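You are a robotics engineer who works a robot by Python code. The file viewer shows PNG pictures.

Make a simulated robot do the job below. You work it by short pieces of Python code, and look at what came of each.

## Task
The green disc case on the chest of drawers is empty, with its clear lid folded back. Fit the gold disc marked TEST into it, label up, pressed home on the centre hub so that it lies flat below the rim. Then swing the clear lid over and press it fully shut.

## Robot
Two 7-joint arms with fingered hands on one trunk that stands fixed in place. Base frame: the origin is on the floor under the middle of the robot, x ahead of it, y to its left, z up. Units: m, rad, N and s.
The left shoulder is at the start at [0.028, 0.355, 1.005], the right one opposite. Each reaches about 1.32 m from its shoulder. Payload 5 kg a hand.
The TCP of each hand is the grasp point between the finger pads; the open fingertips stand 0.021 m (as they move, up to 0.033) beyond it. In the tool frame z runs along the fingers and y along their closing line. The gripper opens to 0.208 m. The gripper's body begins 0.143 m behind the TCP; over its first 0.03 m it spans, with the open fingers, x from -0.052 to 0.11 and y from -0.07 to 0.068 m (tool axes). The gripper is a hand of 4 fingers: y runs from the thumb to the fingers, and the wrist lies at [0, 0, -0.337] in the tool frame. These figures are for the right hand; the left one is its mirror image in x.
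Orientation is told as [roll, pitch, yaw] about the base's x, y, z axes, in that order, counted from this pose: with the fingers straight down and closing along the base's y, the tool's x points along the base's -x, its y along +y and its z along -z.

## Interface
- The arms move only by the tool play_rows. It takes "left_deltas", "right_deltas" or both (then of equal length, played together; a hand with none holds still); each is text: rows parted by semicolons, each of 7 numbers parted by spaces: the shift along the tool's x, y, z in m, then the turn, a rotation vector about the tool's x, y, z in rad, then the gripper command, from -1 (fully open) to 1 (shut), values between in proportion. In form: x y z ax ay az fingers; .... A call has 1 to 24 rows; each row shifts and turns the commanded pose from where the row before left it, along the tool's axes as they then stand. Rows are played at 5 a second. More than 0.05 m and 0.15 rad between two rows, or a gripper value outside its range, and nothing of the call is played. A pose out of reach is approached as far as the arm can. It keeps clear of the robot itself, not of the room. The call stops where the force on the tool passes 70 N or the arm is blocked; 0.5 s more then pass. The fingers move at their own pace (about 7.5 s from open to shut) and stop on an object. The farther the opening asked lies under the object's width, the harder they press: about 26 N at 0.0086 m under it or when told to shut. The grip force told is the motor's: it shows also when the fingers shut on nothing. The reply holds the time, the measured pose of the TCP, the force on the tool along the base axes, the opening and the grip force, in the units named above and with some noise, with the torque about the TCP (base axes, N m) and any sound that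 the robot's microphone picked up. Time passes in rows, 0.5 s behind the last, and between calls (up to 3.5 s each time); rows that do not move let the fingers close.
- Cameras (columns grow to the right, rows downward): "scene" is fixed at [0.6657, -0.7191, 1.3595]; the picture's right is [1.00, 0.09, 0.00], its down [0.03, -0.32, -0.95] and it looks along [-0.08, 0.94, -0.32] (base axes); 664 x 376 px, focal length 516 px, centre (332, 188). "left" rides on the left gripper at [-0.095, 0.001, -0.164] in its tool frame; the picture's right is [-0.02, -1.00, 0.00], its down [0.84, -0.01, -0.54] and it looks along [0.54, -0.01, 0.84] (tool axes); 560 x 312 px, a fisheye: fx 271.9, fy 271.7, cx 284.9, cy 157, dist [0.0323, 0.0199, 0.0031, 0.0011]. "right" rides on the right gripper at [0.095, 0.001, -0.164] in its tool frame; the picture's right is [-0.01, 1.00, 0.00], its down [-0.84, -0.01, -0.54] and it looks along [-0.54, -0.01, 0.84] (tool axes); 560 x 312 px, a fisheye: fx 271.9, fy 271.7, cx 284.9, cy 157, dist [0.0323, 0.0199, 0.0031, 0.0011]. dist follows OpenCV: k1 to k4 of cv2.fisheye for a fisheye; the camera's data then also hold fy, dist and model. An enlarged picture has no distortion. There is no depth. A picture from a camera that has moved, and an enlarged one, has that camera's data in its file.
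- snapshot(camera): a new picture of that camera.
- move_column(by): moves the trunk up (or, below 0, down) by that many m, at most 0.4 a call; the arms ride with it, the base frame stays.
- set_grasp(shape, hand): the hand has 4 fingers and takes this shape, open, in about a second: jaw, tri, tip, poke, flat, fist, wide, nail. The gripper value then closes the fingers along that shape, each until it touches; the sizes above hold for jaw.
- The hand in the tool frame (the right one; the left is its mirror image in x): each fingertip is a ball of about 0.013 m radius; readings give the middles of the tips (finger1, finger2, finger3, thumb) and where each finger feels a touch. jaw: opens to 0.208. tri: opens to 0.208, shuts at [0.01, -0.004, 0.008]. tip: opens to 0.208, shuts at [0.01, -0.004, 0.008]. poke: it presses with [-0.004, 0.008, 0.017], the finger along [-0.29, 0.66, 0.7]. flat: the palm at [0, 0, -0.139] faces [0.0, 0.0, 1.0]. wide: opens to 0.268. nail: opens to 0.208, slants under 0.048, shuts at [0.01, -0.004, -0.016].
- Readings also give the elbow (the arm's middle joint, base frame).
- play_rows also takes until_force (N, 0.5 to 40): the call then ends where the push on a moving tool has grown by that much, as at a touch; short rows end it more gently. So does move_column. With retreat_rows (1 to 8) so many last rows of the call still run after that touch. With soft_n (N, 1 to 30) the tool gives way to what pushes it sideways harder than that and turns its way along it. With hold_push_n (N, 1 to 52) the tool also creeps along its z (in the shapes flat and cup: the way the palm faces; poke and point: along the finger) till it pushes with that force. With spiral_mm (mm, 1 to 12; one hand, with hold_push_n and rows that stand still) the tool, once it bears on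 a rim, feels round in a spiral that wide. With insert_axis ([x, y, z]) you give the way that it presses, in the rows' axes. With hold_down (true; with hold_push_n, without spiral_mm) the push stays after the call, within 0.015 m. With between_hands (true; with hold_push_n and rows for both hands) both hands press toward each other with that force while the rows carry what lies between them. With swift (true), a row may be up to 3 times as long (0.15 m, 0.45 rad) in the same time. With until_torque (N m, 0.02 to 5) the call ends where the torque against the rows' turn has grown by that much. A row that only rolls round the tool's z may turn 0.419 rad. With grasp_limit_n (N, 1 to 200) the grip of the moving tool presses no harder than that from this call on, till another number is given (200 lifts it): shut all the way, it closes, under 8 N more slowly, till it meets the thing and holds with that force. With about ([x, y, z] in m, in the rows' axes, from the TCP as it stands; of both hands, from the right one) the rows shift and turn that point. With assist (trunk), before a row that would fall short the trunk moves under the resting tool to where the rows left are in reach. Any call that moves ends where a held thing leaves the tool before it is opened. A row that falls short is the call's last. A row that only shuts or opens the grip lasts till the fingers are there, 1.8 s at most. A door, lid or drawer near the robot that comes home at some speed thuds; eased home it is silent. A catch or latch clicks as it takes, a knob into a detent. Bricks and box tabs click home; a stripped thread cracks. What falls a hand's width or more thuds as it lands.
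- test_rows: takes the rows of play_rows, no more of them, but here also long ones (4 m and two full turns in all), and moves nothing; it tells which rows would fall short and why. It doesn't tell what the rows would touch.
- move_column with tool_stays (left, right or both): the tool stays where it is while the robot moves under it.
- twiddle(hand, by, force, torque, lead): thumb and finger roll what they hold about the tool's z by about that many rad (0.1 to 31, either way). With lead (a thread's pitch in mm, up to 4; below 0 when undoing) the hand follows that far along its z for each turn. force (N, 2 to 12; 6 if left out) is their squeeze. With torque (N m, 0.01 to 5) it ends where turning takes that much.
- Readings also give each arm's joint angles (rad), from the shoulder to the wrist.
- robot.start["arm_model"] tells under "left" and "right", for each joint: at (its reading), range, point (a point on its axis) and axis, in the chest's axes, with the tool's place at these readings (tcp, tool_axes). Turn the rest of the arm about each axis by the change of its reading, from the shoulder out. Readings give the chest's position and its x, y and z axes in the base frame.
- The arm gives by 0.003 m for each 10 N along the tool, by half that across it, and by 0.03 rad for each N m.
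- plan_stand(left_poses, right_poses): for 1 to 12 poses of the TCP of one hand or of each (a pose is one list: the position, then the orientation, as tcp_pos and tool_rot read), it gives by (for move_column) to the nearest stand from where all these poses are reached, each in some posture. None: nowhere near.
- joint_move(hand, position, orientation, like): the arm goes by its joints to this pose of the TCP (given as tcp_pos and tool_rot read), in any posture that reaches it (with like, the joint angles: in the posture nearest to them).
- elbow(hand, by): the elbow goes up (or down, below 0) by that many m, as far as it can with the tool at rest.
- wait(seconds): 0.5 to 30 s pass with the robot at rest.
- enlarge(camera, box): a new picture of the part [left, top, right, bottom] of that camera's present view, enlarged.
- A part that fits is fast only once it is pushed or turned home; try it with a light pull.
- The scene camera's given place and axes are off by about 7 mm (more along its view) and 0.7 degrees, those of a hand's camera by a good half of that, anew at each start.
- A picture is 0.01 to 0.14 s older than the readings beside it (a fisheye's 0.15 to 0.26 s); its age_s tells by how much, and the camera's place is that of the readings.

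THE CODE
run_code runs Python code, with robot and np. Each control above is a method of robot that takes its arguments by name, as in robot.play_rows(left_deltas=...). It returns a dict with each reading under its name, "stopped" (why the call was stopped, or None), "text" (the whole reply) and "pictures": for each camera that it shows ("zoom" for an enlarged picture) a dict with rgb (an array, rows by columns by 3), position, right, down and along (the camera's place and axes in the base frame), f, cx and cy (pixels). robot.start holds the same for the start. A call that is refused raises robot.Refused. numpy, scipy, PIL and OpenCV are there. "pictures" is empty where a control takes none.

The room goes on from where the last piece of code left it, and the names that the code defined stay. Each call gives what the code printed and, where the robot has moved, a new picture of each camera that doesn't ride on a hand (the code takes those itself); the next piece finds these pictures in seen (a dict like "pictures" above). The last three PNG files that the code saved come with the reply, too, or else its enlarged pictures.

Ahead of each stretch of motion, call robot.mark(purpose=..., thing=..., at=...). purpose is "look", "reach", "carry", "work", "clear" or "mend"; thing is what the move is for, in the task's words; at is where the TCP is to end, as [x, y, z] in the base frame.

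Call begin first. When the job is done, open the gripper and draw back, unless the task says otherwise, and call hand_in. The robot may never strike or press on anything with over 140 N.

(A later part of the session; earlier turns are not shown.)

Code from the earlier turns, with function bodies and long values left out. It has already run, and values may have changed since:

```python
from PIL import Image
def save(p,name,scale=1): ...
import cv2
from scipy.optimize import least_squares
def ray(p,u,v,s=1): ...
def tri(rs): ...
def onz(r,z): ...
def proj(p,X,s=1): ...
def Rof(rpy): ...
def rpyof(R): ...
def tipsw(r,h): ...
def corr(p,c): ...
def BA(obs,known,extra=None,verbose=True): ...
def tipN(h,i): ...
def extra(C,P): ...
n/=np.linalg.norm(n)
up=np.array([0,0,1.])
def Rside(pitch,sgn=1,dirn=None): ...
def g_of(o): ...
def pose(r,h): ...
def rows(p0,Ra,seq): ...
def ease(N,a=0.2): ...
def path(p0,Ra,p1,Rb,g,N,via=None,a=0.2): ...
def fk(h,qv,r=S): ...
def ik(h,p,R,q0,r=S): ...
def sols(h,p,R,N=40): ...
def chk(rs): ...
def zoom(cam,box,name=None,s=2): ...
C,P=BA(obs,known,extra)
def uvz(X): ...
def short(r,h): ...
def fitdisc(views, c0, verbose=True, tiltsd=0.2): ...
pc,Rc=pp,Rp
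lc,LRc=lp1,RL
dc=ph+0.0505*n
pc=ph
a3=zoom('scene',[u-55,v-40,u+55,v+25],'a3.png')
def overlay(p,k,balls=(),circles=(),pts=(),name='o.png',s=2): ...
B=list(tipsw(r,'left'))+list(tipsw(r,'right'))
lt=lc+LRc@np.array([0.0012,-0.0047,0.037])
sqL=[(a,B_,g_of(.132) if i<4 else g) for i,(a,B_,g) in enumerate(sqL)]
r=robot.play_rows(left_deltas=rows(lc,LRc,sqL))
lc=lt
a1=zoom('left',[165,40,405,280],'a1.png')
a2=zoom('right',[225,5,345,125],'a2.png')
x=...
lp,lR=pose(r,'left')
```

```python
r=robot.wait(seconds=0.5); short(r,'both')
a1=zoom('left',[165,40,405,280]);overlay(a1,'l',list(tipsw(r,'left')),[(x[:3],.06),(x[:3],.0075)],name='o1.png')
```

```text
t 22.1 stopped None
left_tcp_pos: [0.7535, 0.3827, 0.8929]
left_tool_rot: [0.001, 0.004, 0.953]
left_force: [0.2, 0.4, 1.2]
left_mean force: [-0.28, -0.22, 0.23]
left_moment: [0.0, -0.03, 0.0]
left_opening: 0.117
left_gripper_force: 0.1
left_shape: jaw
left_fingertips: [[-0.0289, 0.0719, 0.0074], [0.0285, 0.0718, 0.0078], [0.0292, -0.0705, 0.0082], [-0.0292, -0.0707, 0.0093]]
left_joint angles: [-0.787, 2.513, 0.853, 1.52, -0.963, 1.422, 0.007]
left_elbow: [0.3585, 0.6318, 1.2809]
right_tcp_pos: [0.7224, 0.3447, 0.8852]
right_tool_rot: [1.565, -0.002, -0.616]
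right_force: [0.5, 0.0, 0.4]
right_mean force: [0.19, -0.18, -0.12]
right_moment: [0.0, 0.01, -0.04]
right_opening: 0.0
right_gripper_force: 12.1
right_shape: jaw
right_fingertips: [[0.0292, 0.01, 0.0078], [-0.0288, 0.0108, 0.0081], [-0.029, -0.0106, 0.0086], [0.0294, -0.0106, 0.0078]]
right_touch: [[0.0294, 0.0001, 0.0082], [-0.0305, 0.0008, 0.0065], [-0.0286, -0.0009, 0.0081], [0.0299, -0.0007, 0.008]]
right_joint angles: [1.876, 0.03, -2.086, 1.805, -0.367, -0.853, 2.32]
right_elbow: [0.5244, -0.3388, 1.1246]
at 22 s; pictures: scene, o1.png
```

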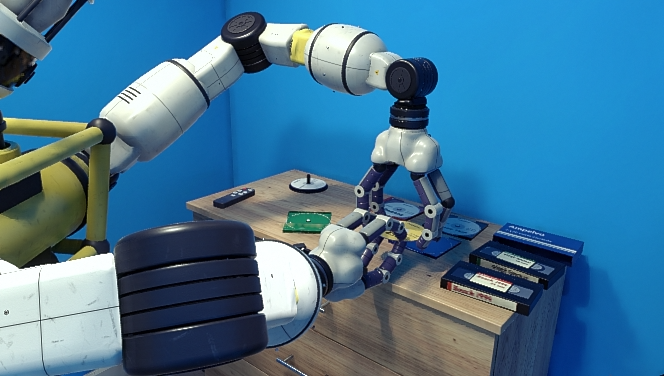

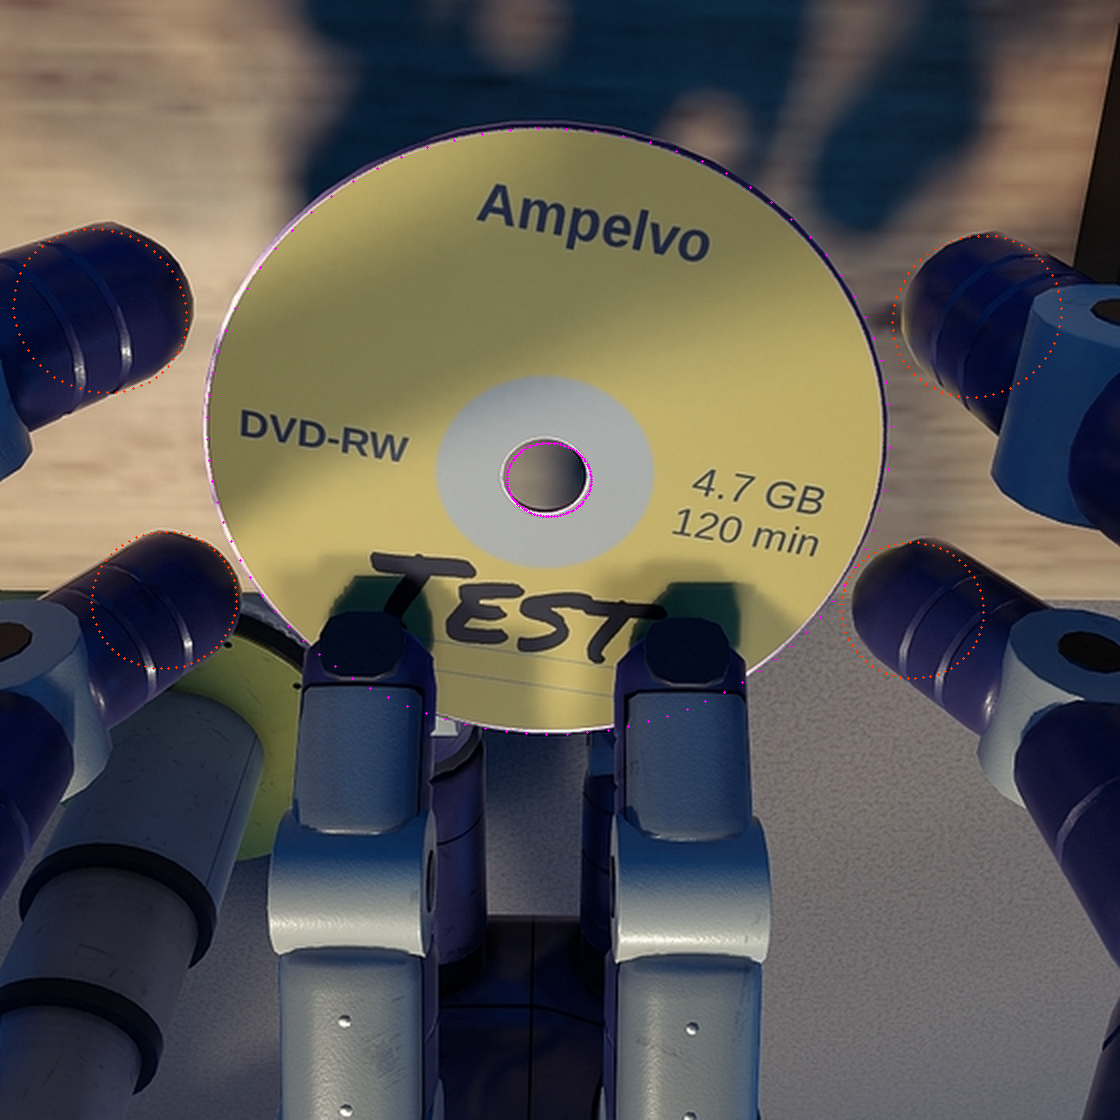

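```python
lt=lc+LRc@np.array([0.0008,-0.0006,-0.0003])
gL=1.0
robot.mark(purpose='reach',thing='gold disc marked TEST',at=lt.tolist())
r=robot.play_rows(left_deltas=rows(lc,LRc,[(lt,LRc,gL)]*5),grasp_limit_n=6); lc=lt
short(r,'both');print(pc,lc)
a1=zoom('left',[165,40,405,280],'a1.png');a2=zoom('right',[225,5,345,125],'a2.png');a4=zoom('right',[240,130,330,220],'a4.png')
```

```text
t 23.4 stopped None
left_tcp_pos: [0.7546, 0.3807, 0.8925]
left_tool_rot: [0.003, 0.004, 0.953]
left_force: [-0.1, 0.8, 0.5]
left_mean force: [-0.36, 0.44, -0.16]
left_moment: [0.01, 0.0, 0.0]
left_opening: 0.1014
left_gripper_force: 5.9
left_shape: jaw
left_fingertips: [[-0.0292, 0.0646, 0.0084], [0.0292, 0.0641, 0.0077], [0.0292, -0.0629, 0.008], [-0.0303, -0.0634, 0.0081]]
left_touch: [[-0.0257, 0.0548, 0.0069], [0.0248, 0.0549, 0.0077], [0.0252, -0.0536, 0.0071], [-0.025, -0.0529, 0.0067]]
left_joint angles: [-0.787, 2.515, 0.853, 1.52, -0.963, 1.422, 0.009]
left_elbow: [0.3585, 0.6318, 1.2809]
right_tcp_pos: [0.7228, 0.3445, 0.8854]
right_tool_rot: [1.567, -0.003, -0.618]
right_force: [0.6, -0.8, 0.0]
right_mean force: [0.23, -0.36, 0.21]
right_moment: [0.0, -0.03, -0.06]
right_opening: 0.0
right_gripper_force: 12.2
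right_shape: jaw
right_fingertips: [[0.0292, 0.01, 0.0078], [-0.0288, 0.0108, 0.0081], [-0.029, -0.0106, 0.0086], [0.0294, -0.0106, 0.0078]]
right_touch: [[0.0292, 0.0004, 0.0091], [-0.0296, 0.0014, 0.0079], [-0.0292, -0.0013, 0.0075], [0.0296, -0.0011, 0.0084]]
right_joint angles: [1.876, 0.028, -2.086, 1.805, -0.365, -0.855, 2.318]
right_elbow: [0.523, -0.3378, 1.1243]
left joints allow a turn about the tool's z of: [3.142, -2.967]
[0.7232 0.3445 0.885 ] [0.7557 0.3809 0.8933]
at 23 s; pictures: scene, a1.png, a2.png, a4.png
```

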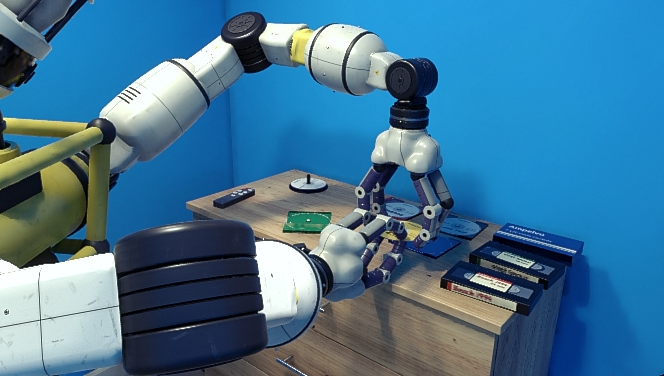

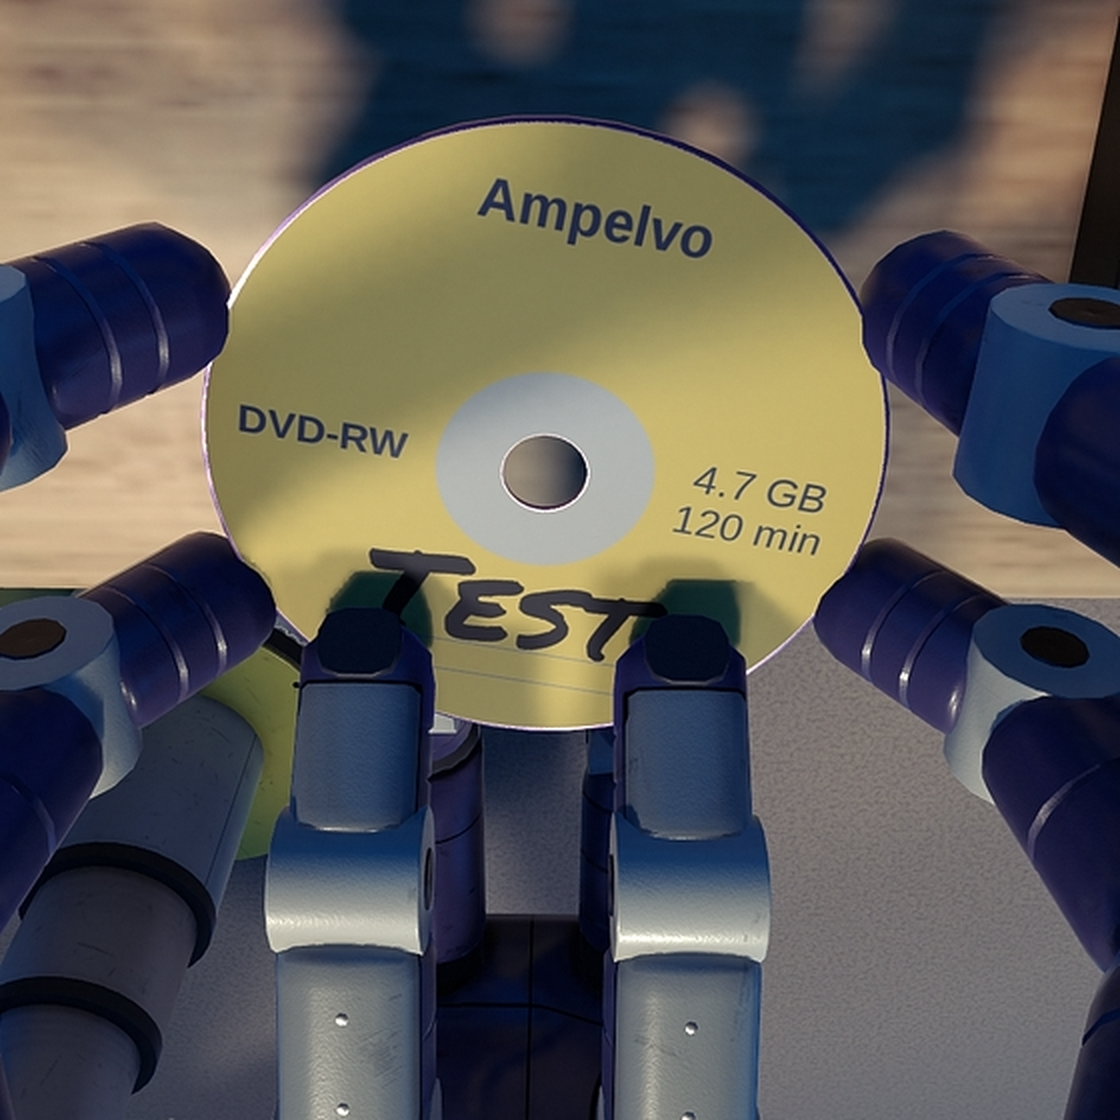

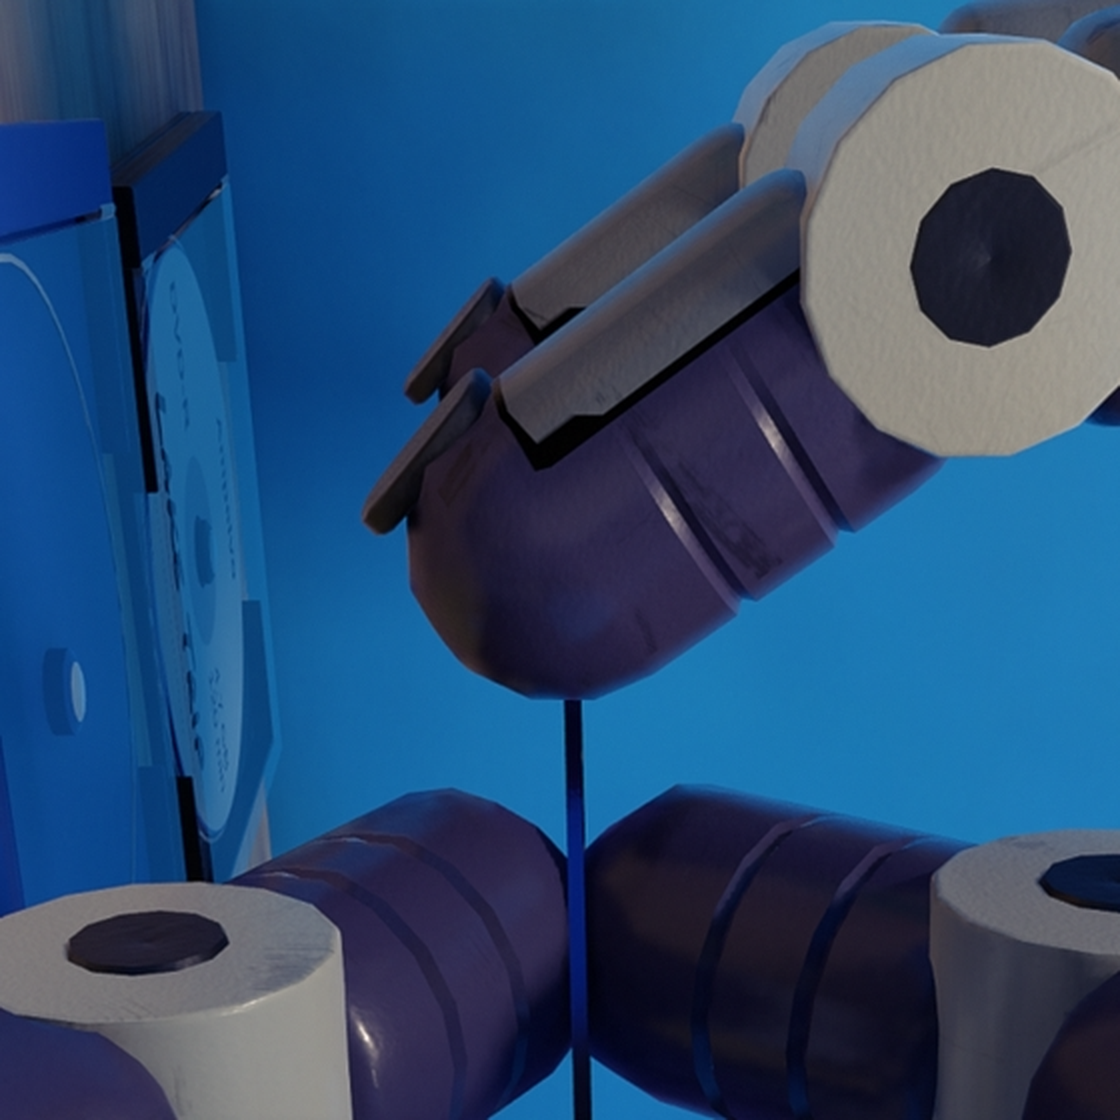

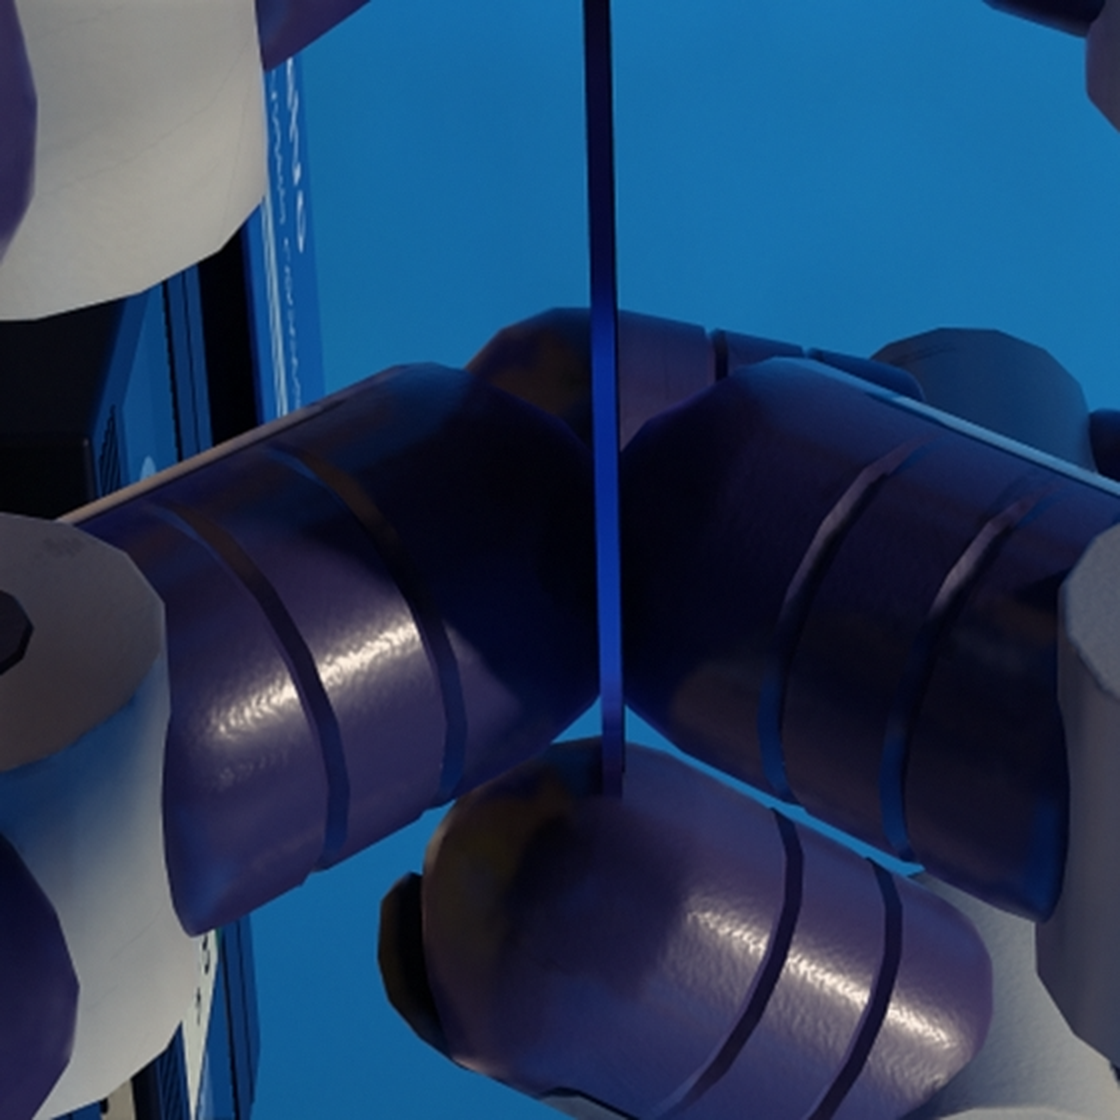

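```python
gR=g_of(0.02)
pw=pc-0.05*n
sq=[(pc,Rc,gR)]*3+path(pc,Rc,pw,Rc,gR,5)
robot.mark(purpose='clear',thing='gold disc marked TEST',at=pw.tolist())
r=robot.play_rows(right_deltas=rows(pc,Rc,sq)); pc=pw
short(r,'both');print(pc,lc)
a1=zoom('left',[165,40,405,280],'a1.png');a2=zoom('right',[205,0,385,180],'a2.png')
```

```text
t 26.1 stopped None
left_tcp_pos: [0.7544, 0.3807, 0.8922]
left_tool_rot: [0.001, 0.004, 0.953]
left_force: [-1.0, 0.7, 0.6]
left_moment: [-0.02, -0.08, 0.03]
left_opening: 0.1014
left_gripper_force: 5.4
left_shape: jaw
left_fingertips: [[-0.0292, 0.0646, 0.0084], [0.0292, 0.0641, 0.0077], [0.0292, -0.0629, 0.008], [-0.0303, -0.0634, 0.0081]]
left_touch: [[-0.026, 0.0557, 0.0077], [0.0258, 0.0552, 0.008], [0.0256, -0.0536, 0.007], [-0.0246, -0.0534, 0.0072]]
left_joint angles: [-0.794, 2.51, 0.867, 1.52, -0.972, 1.429, 0.012]
left_elbow: [0.3602, 0.6345, 1.2785]
right_tcp_pos: [0.6927, 0.3033, 0.8849]
right_tool_rot: [1.567, -0.003, -0.617]
right_force: [-1.4, 0.0, 0.0]
right_moment: [0.07, 0.0, -0.1]
right_opening: 0.0197
right_gripper_force: 0.1
right_shape: jaw
right_fingertips: [[0.0292, 0.0228, 0.0068], [-0.0287, 0.0234, 0.0083], [-0.0293, -0.0228, 0.0076], [0.0289, -0.0218, 0.0079]]
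right_joint angles: [1.894, 0.099, -2.103, 1.936, -0.377, -0.913, 2.302]
right_elbow: [0.5248, -0.3731, 1.134]
right joints allow a turn about the tool's z of: [3.142, -1.222]
[0.6942 0.3037 0.885 ] [0.7557 0.3809 0.8933]
at 26 s; pictures: scene, a1.png, a2.png
```

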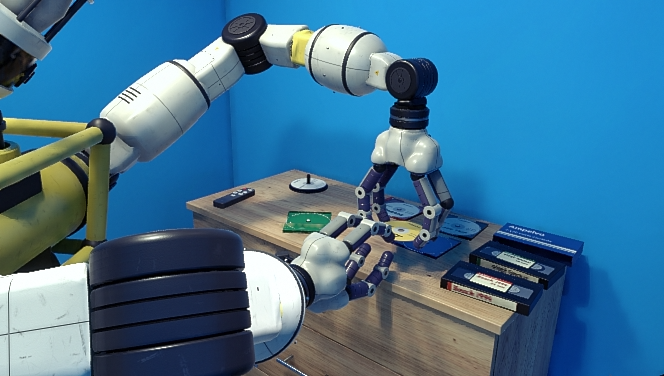

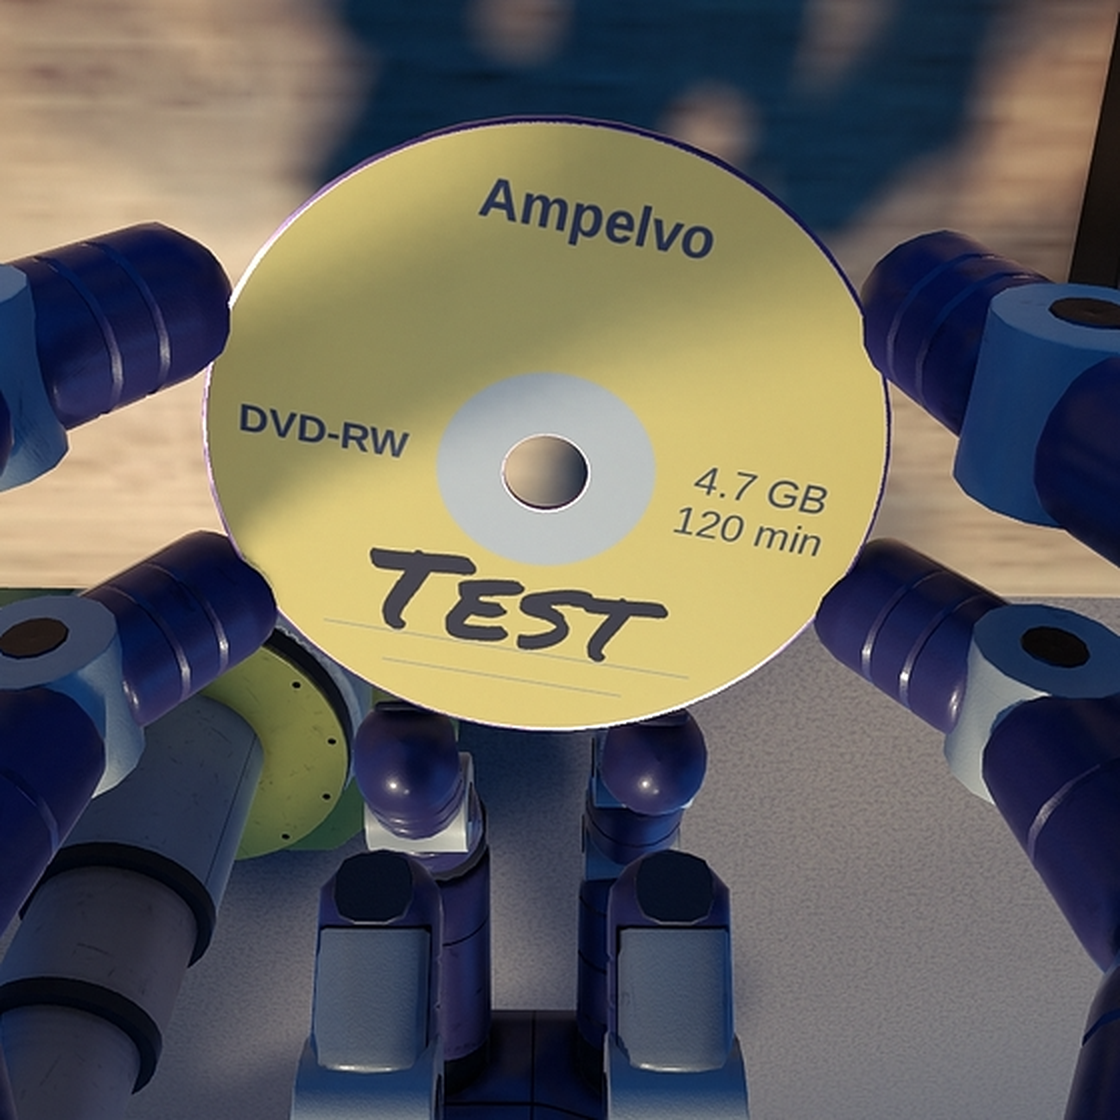

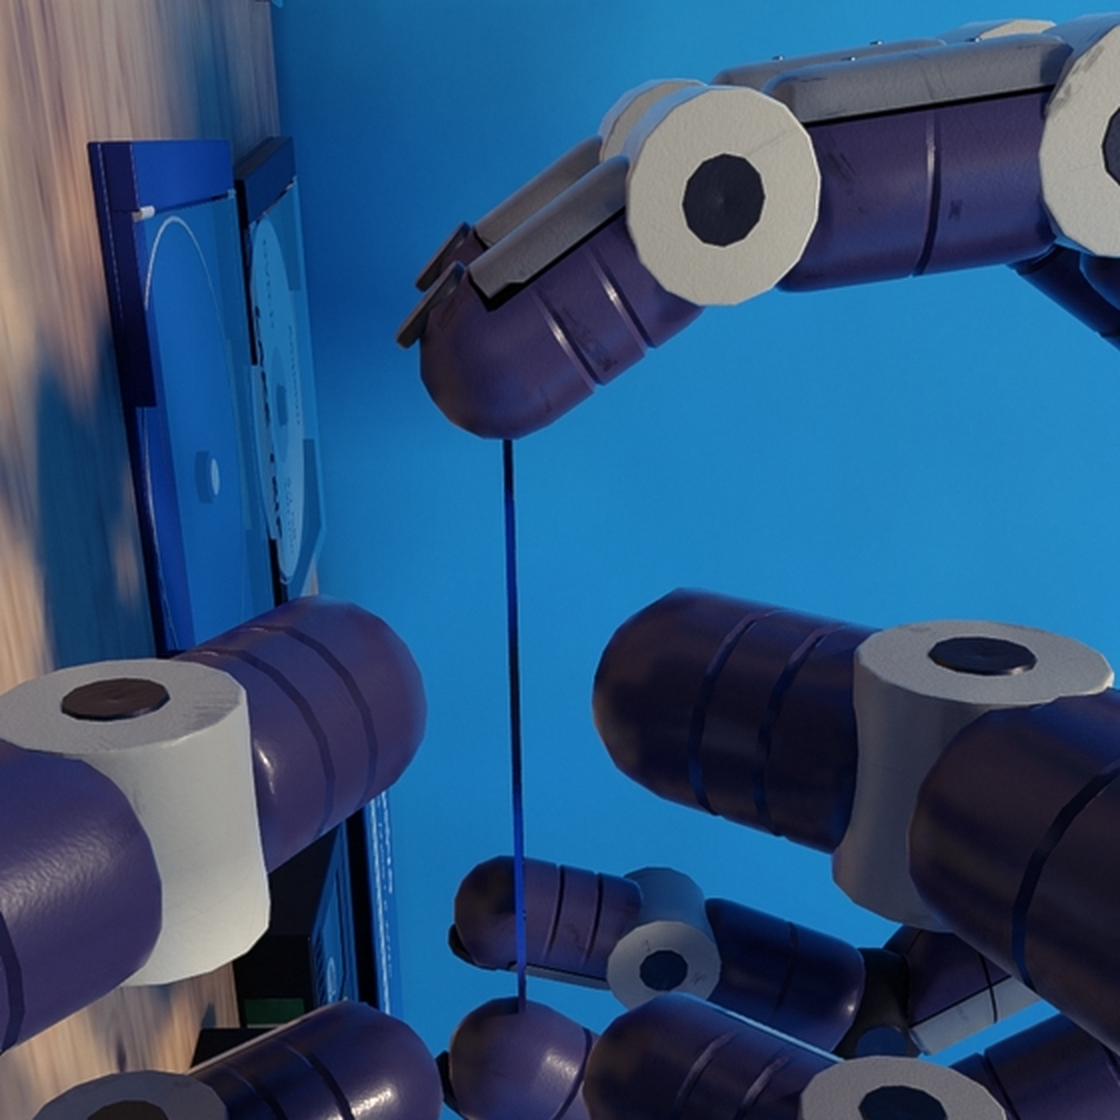

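```python
yc=np.arctan2(*(P['HR']-P['HL']+P['B']-P['A'])[[1,0]]); print(np.degrees(yc))
ex=np.array([np.cos(yc),np.sin(yc),0]);ey=np.cross(up,ex)
RP=Rof([-0.002,-0.003,np.pi/2+yc]); hub=P['hub'].copy()
lt=np.array([hub[0],hub[1],0.845])
sq=path(lc,LRc,lt,RP,1,20,via=np.array([0.66,0.62,0.915]))+[(lt,RP,1)]
ll=rows(lc,LRc,sq); print(chk(ll)); t=robot.test_rows(left_deltas=ll)['text'];print(t)
if t.startswith('every'):
    robot.mark(purpose='carry',thing='gold disc marked TEST',at=lt.tolist())
    r=robot.play_rows(left_deltas=ll); lc,LRc=lt,RP
    short(r,'left');print(lc)
    a1=zoom('left',[165,40,405,280],'a1.png');a3=zoom('scene',[255,180,365,242],'a3.png')
```

```text
1.8412716135450005
(21, np.float64(0.0282), np.float64(0.041))
every row is in reach
left fingertips at the last pose, as now bent (base frame): [[0.445, 0.637, 0.836], [0.448, 0.579, 0.836], [0.575, 0.584, 0.836], [0.573, 0.643, 0.836]]
t 30.6 stopped None
left_tcp_pos: [0.5115, 0.6095, 0.844]
left_tool_rot: [0.001, 0.0, 1.604]
left_force: [-0.4, -0.6, -0.3]
left_moment: [0.02, 0.09, 0.0]
left_opening: 0.1014
left_gripper_force: 5.6
left_shape: jaw
left_fingertips: [[-0.0292, 0.0646, 0.0084], [0.0292, 0.0641, 0.0077], [0.0292, -0.0629, 0.008], [-0.0303, -0.0634, 0.0081]]
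left_touch: [[-0.0255, 0.0547, 0.0083], [0.0254, 0.0544, 0.0083], [0.0267, -0.0546, 0.0069], [-0.0249, -0.054, 0.0069]]
left_joint angles: [-0.269, 1.831, 0.525, 2.049, -1.251, 1.642, 0.628]
left_elbow: [0.1034, 0.8424, 1.1388]
left joints allow a turn about the tool's z of: [3.665, -2.793]
[0.5116 0.6108 0.845 ]
at 31 s; pictures: scene, a1.png, a3.png
```

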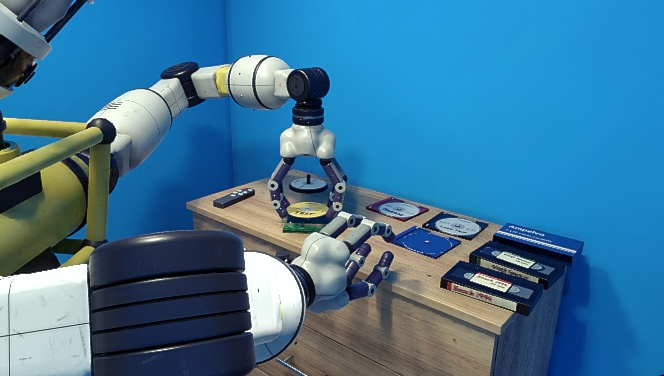

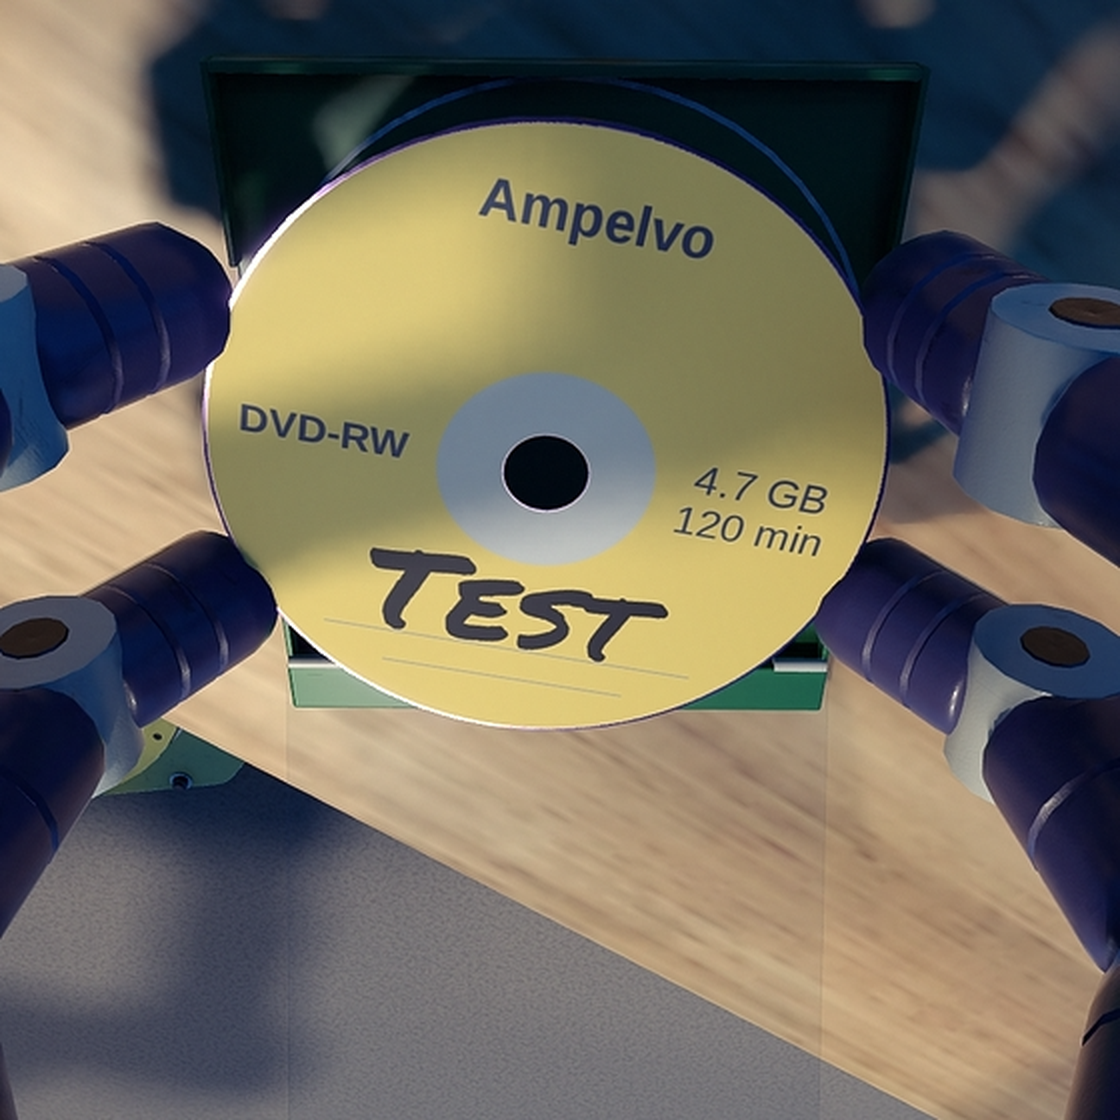

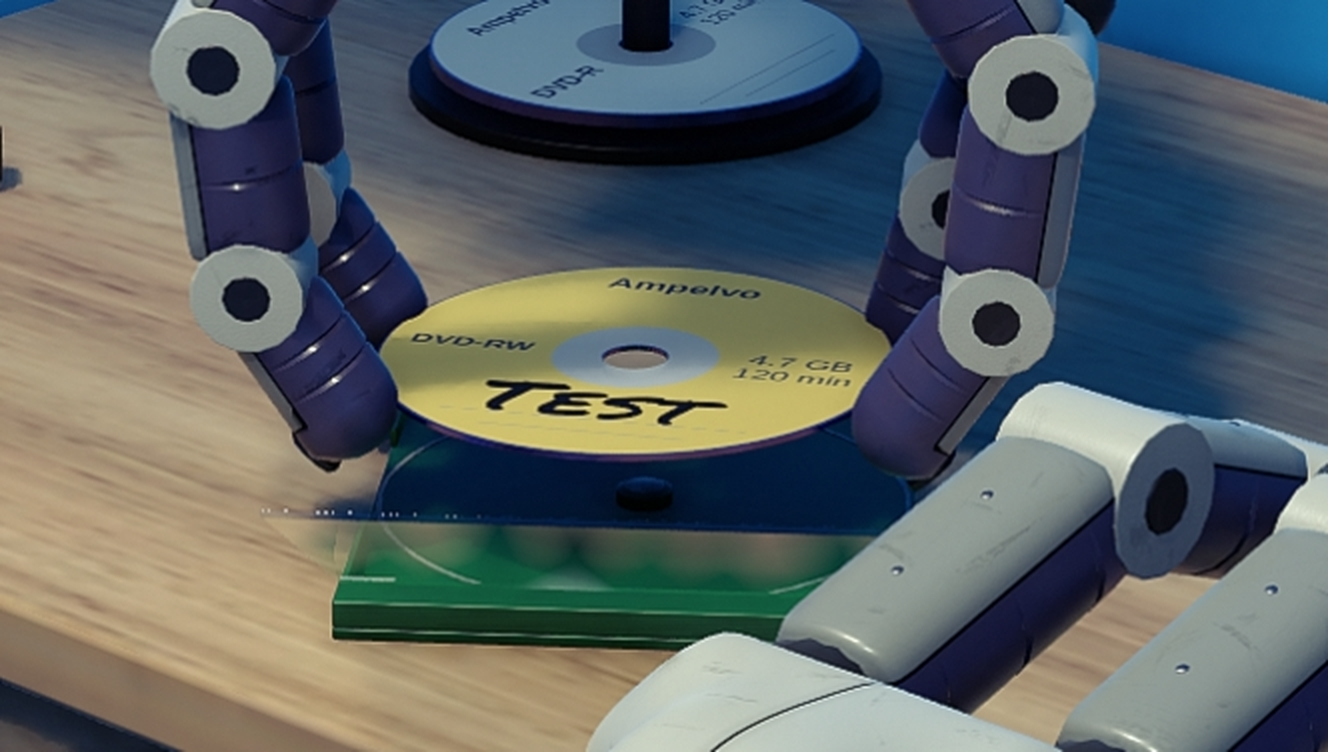

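```python
def camfix(p,k,pts,s=2):
    # small correction of this picture's camera from the case's points
    q0=corr(p,C[k])
    def f(c):
        q=corr(q0,c);out=[]
        for nm,uv in pts.items():
            o,d=ray(q,*uv,s);out+=list(np.cross(P[nm]-o,d)/.0004)
        return np.r_[out,c[:3]/.002,c[3:]/.004]
    sol=least_squares(f,np.zeros(6));print('fix',sol.x,np.abs(sol.fun).max()*.4);return corr(q0,sol.x)
q=camfix(a1,'l',dict(A=(203,58),B=(930,66),HL=(288,663),HR=(828,667),SL=(294,707),SR=(821,711),HRi=(774,667)))
qs=corr(a3,C['s']);print(proj(qs,hub,2))
X,e=tri([ray(q,546,473,2),ray(qs,636,357,2)]);print(X,e,X-hub)
print('case mid',(P['A']+P['B']+P['HL']+P['HR'])/4-hub, [(k,((P[k]-hub)@ex).round(4),((P[k]-hub)@ey).round(4)) for k in ('A','B','HL','HR')])
im=a1['rgb'].astype(float)/255; Image.fromarray((im**.45*255).astype(np.uint8)).resize((1120,1120),Image.LANCZOS).save('g.png')
```

```text
fix [-0.0014 -0.0004 -0.0018  0.0026 -0.0008  0.0006] 0.5760215595996404
[644.0409 484.8521]
[0.5092 0.6115 0.8389] [0.0003, 0.0003] [-0.0024  0.0008  0.0313]
case mid [ 0.0001 -0.0009  0.0016] [('A', np.float64(-0.0619), np.float64(0.0633)), ('B', np.float64(0.0616), np.float64(0.0632)), ('HL', np.float64(-0.0615), np.float64(-0.0651)), ('HR', np.float64(0.0621), np.float64(-0.065))]
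at 31 s; pictures: g.png
```

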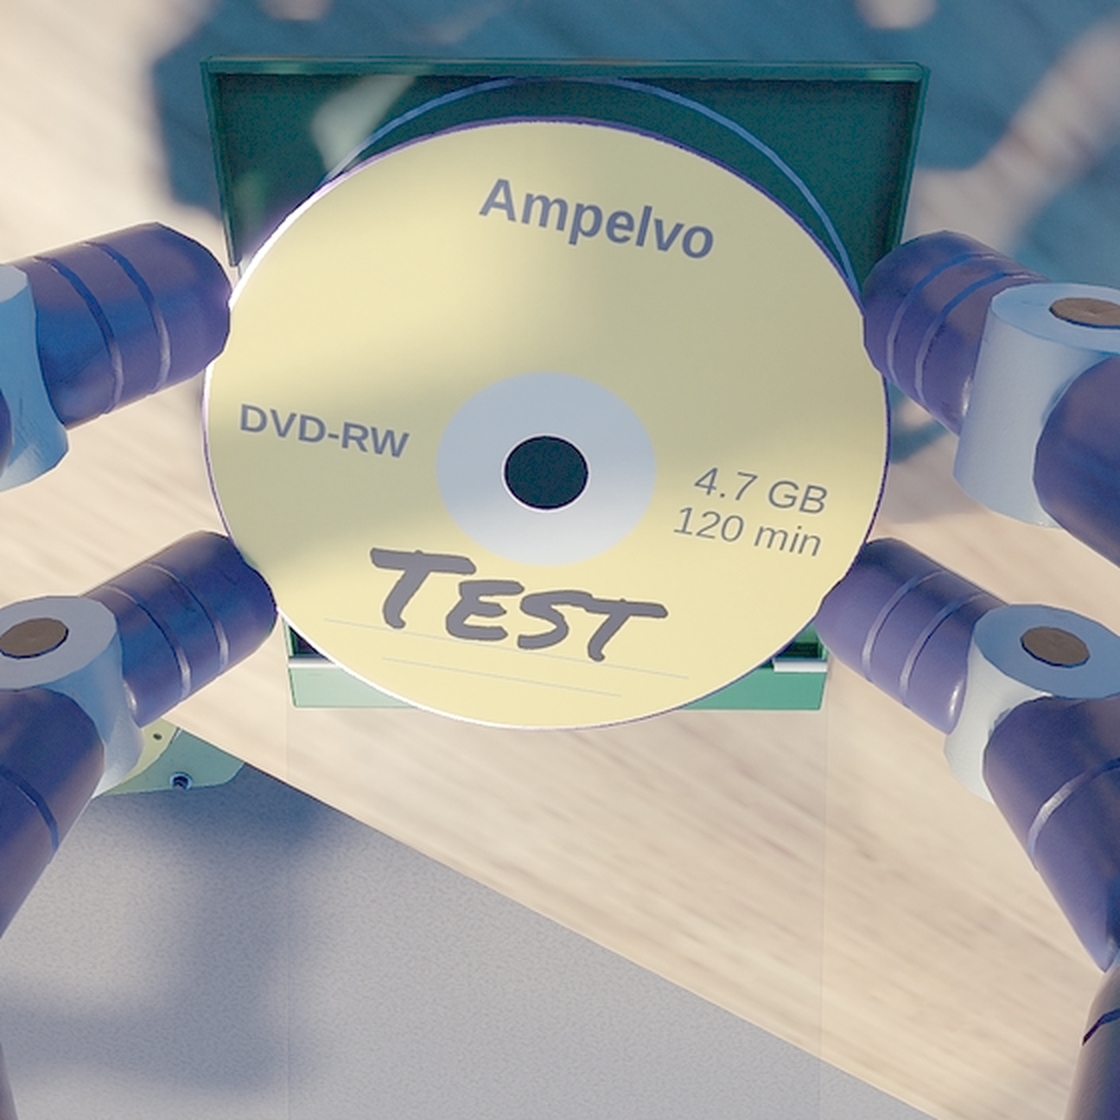

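```python
lt=lc+np.array([0.0025,-0.0005,-0.014])
sq=path(lc,LRc,lt,LRc,1,6,via=lt+0.008*up)+[(lt,LRc,1)]
robot.mark(purpose='carry',thing='gold disc marked TEST',at=lt.tolist())
r=robot.play_rows(left_deltas=rows(lc,LRc,sq),until_force=2.5); lc=lt
short(r,'left');print(lc)
def gam(p,name,g=.55,s=2):
    im=p['rgb'].astype(float)/255; Image.fromarray((im**g*255).astype(np.uint8)).resize((im.shape[1]*s,im.shape[0]*s),Image.LANCZOS).save(name)
a1=zoom('left',[165,30,405,270]);gam(a1,'a1.png');a3=zoom('scene',[255,180,365,242]);gam(a3,'a3.png');a5=zoom('left',[255,110,310,165]);gam(a5,'a5.png')
```

```text
t 32.2 stopped None
left_tcp_pos: [0.5137, 0.6115, 0.8304]
left_tool_rot: [0.003, 0.0, 1.604]
left_force: [0.1, -0.2, 0.3]
left_moment: [-0.05, -0.08, -0.01]
left_opening: 0.1014
left_gripper_force: 6.0
left_shape: jaw
left_fingertips: [[-0.0292, 0.0646, 0.0084], [0.0292, 0.0641, 0.0077], [0.0292, -0.0629, 0.008], [-0.0303, -0.0634, 0.0081]]
left_touch: [[-0.0255, 0.0549, 0.0087], [0.0258, 0.0555, 0.008], [0.026, -0.0543, 0.0076], [-0.0255, -0.0539, 0.0072]]
left_joint angles: [-0.284, 1.827, 0.511, 2.053, -1.269, 1.618, 0.625]
left_elbow: [0.1035, 0.8412, 1.1348]
left joints allow a turn about the tool's z of: [3.665, -2.793]
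[0.5141 0.6103 0.831 ]
at 32 s; pictures: scene, a1.png, a3.png, a5.png
```

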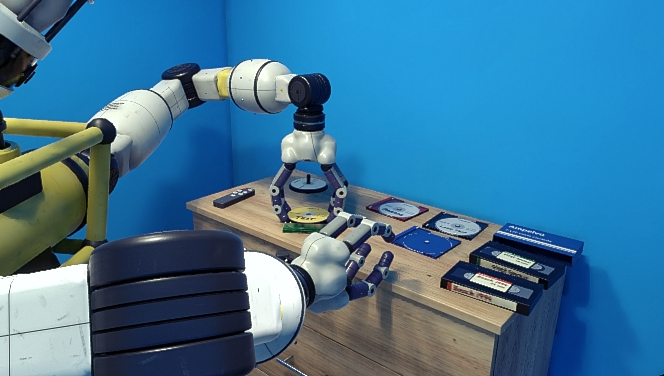

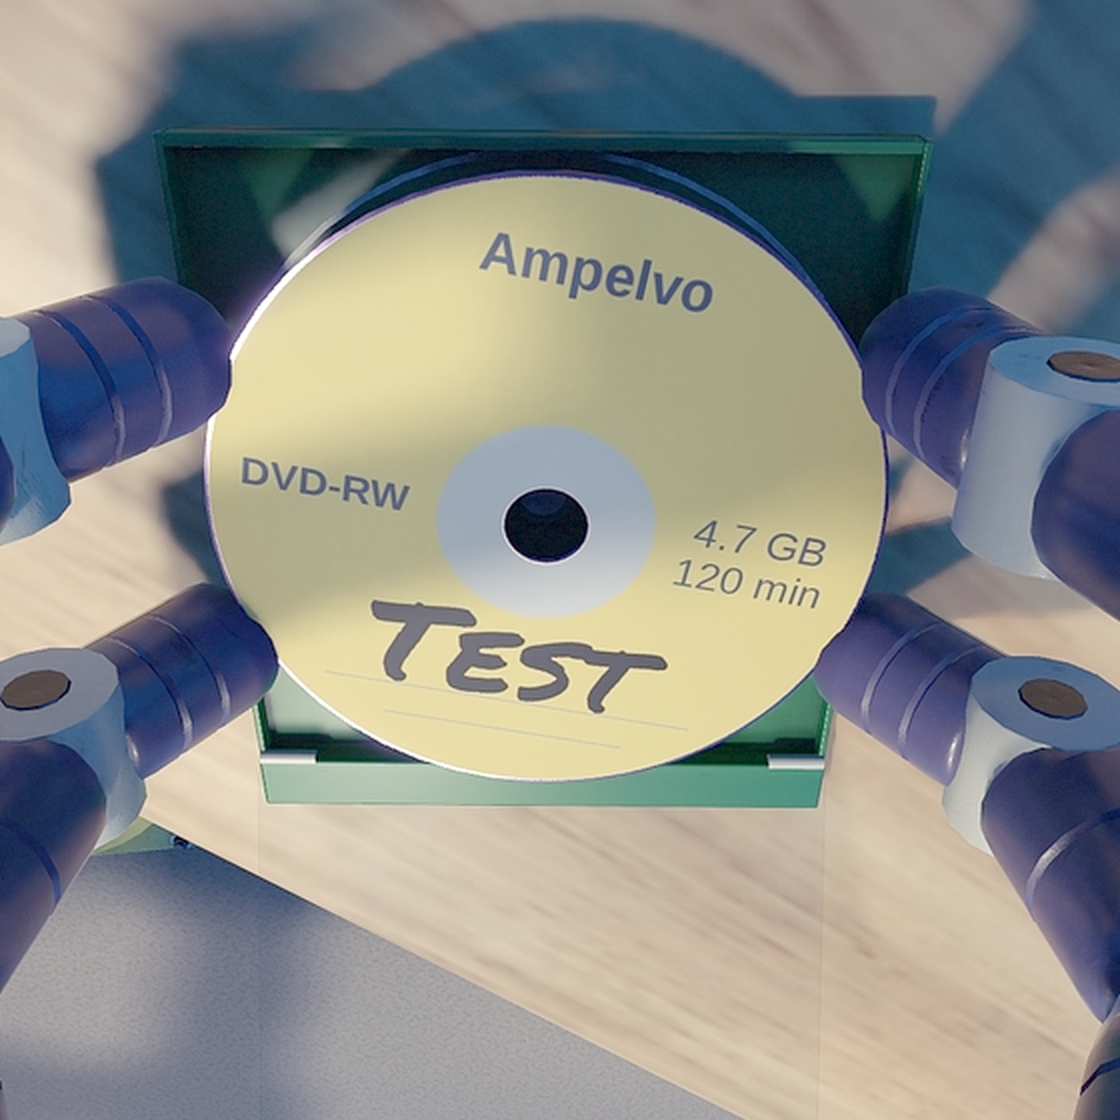

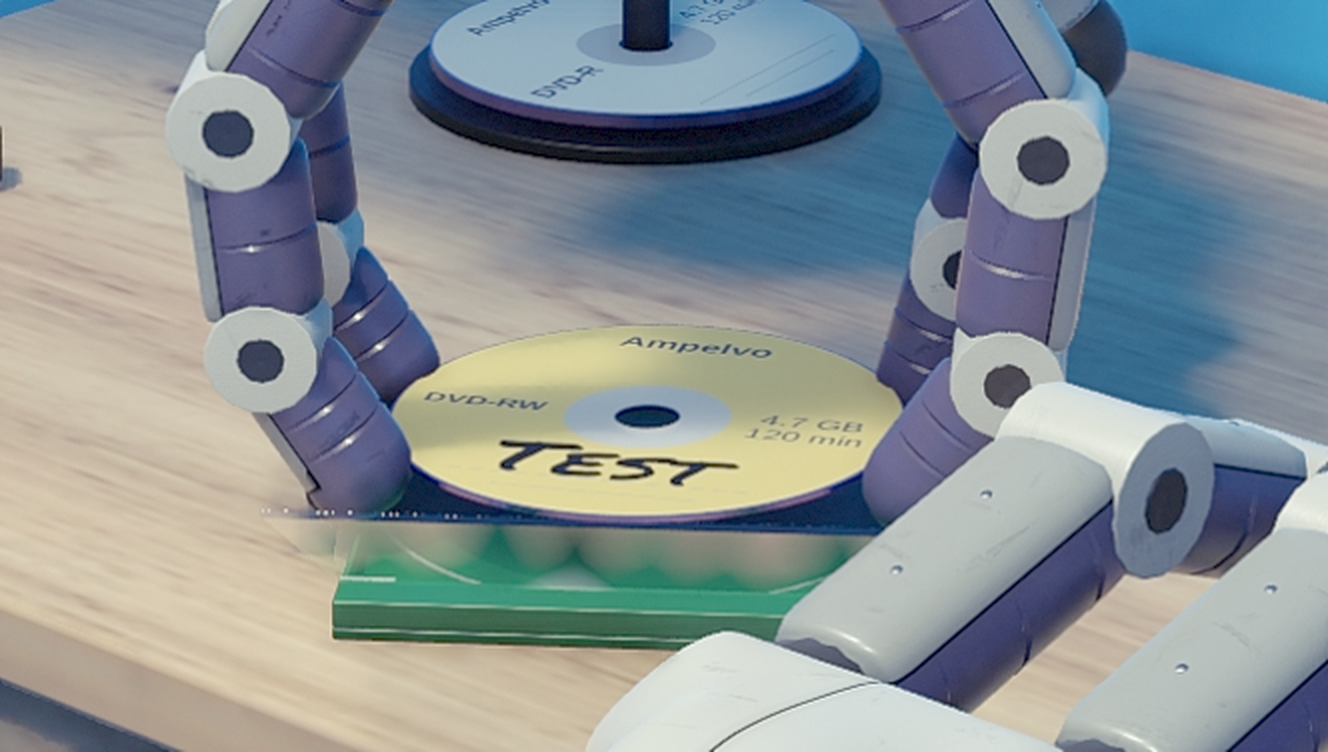

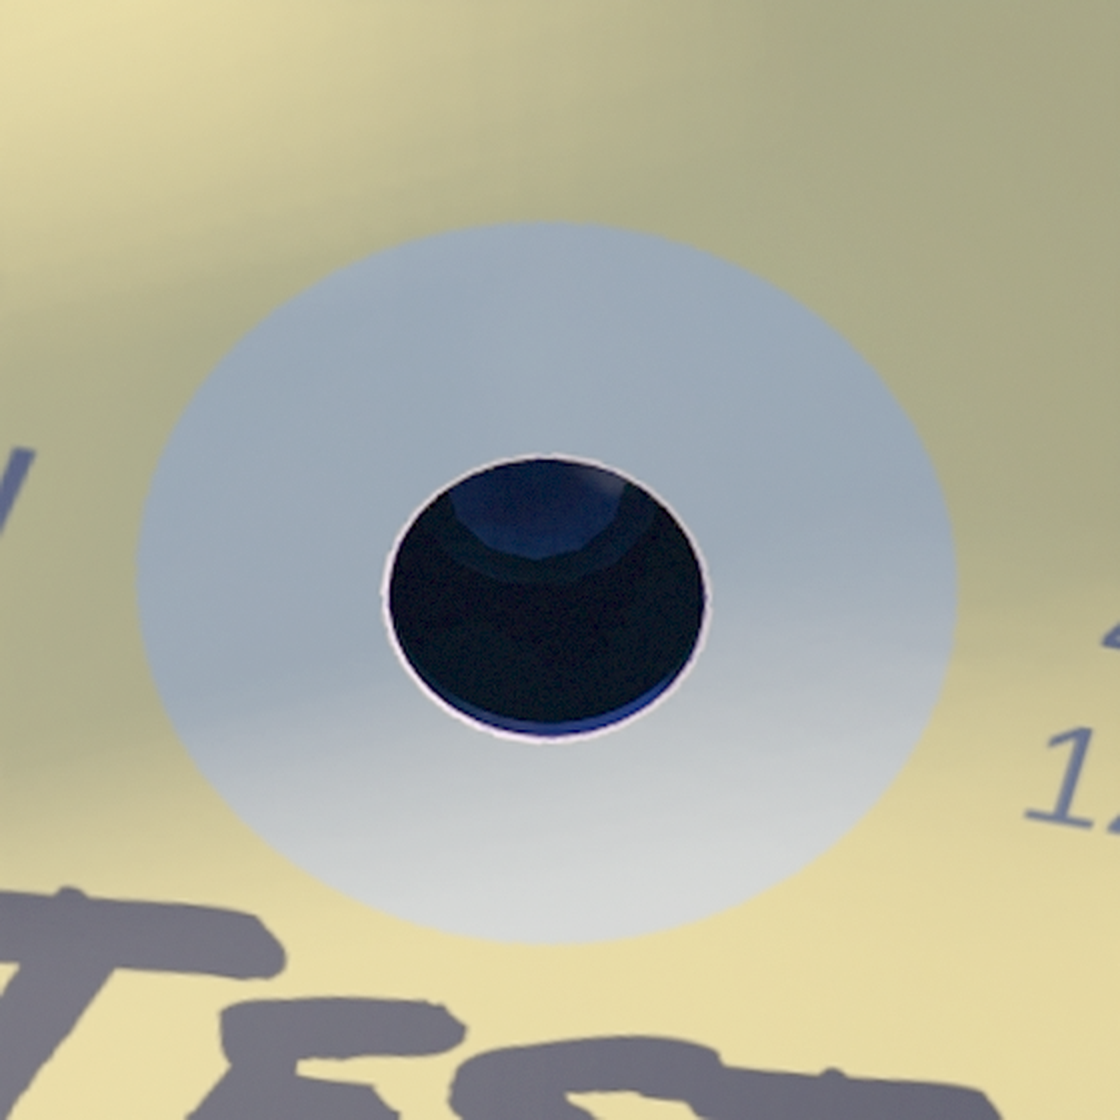

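```python
q=camfix(a1,'l',dict(A=(155,129),B=(933,137),HL=(260,759),HR=(825,763),SL=(267,803),SR=(818,807),HRi=(769,762),HLi=(316,759)))
qs=corr(a3,C['s'])
X,e=tri([ray(q,546,525,2),ray(qs,647,416,2)]);print(X,e,X-hub)
q5=corr(a5,C['l'])
Xh,e=tri([ray(q5,547,598,2),ray(qs,647,416,2)]);Hh,e2=tri([ray(q5,538,483,2),ray(qs,644.5,485.5,2)]);print(Xh-Hh,e,e2)
```

```text
fix [-0.0001 -0.     -0.0001  0.0022  0.0006  0.0021] 0.44662961465491424
[0.5121 0.6123 0.8242] [0.0001, 0.0001] [0.0005 0.0015 0.0166]
[0.0004 0.0023 0.0163] [0.0001, 0.0001] [0.0, 0.0]
at 32 s; pictures: none, as the robot has not moved
```

```python
lt=lc+np.array([-0.0004,-0.0017,-0.0018])
sq=[(lt,LRc,1)]*3
r=robot.play_rows(left_deltas=rows(lc,LRc,sq)); lc=lt
short(r,'left');print(lc)
a1=zoom('left',[165,30,405,270]);gam(a1,'a1.png');a3=zoom('scene',[255,180,365,242]);gam(a3,'a3.png');a5=zoom('left',[255,110,310,165]);gam(a5,'a5.png',.4)
```

```text
t 32.9 stopped None
left_tcp_pos: [0.5135, 0.6076, 0.8292]
left_tool_rot: [0.001, -0.001, 1.604]
left_force: [0.2, -1.0, 1.7]
left_mean force: [0.44, -0.31, 0.8]
left_moment: [-0.06, 0.01, 0.02]
left_opening: 0.1014
left_gripper_force: 6.1
left_shape: jaw
left_fingertips: [[-0.0292, 0.0646, 0.0084], [0.0292, 0.0641, 0.0077], [0.0289, -0.0637, 0.0085], [-0.0303, -0.0634, 0.0081]]
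left_touch: [[-0.0262, 0.0551, 0.0073], [0.0253, 0.0562, 0.0098], [0.0259, -0.0541, 0.008], [-0.0251, -0.0539, 0.0075]]
left_joint angles: [-0.286, 1.829, 0.51, 2.058, -1.269, 1.614, 0.632]
left_elbow: [0.1061, 0.8424, 1.1342]
left joints allow a turn about the tool's z of: [3.665, -2.793]
[0.5137 0.6086 0.8292]
at 33 s; pictures: scene, a1.png, a3.png, a5.png
```

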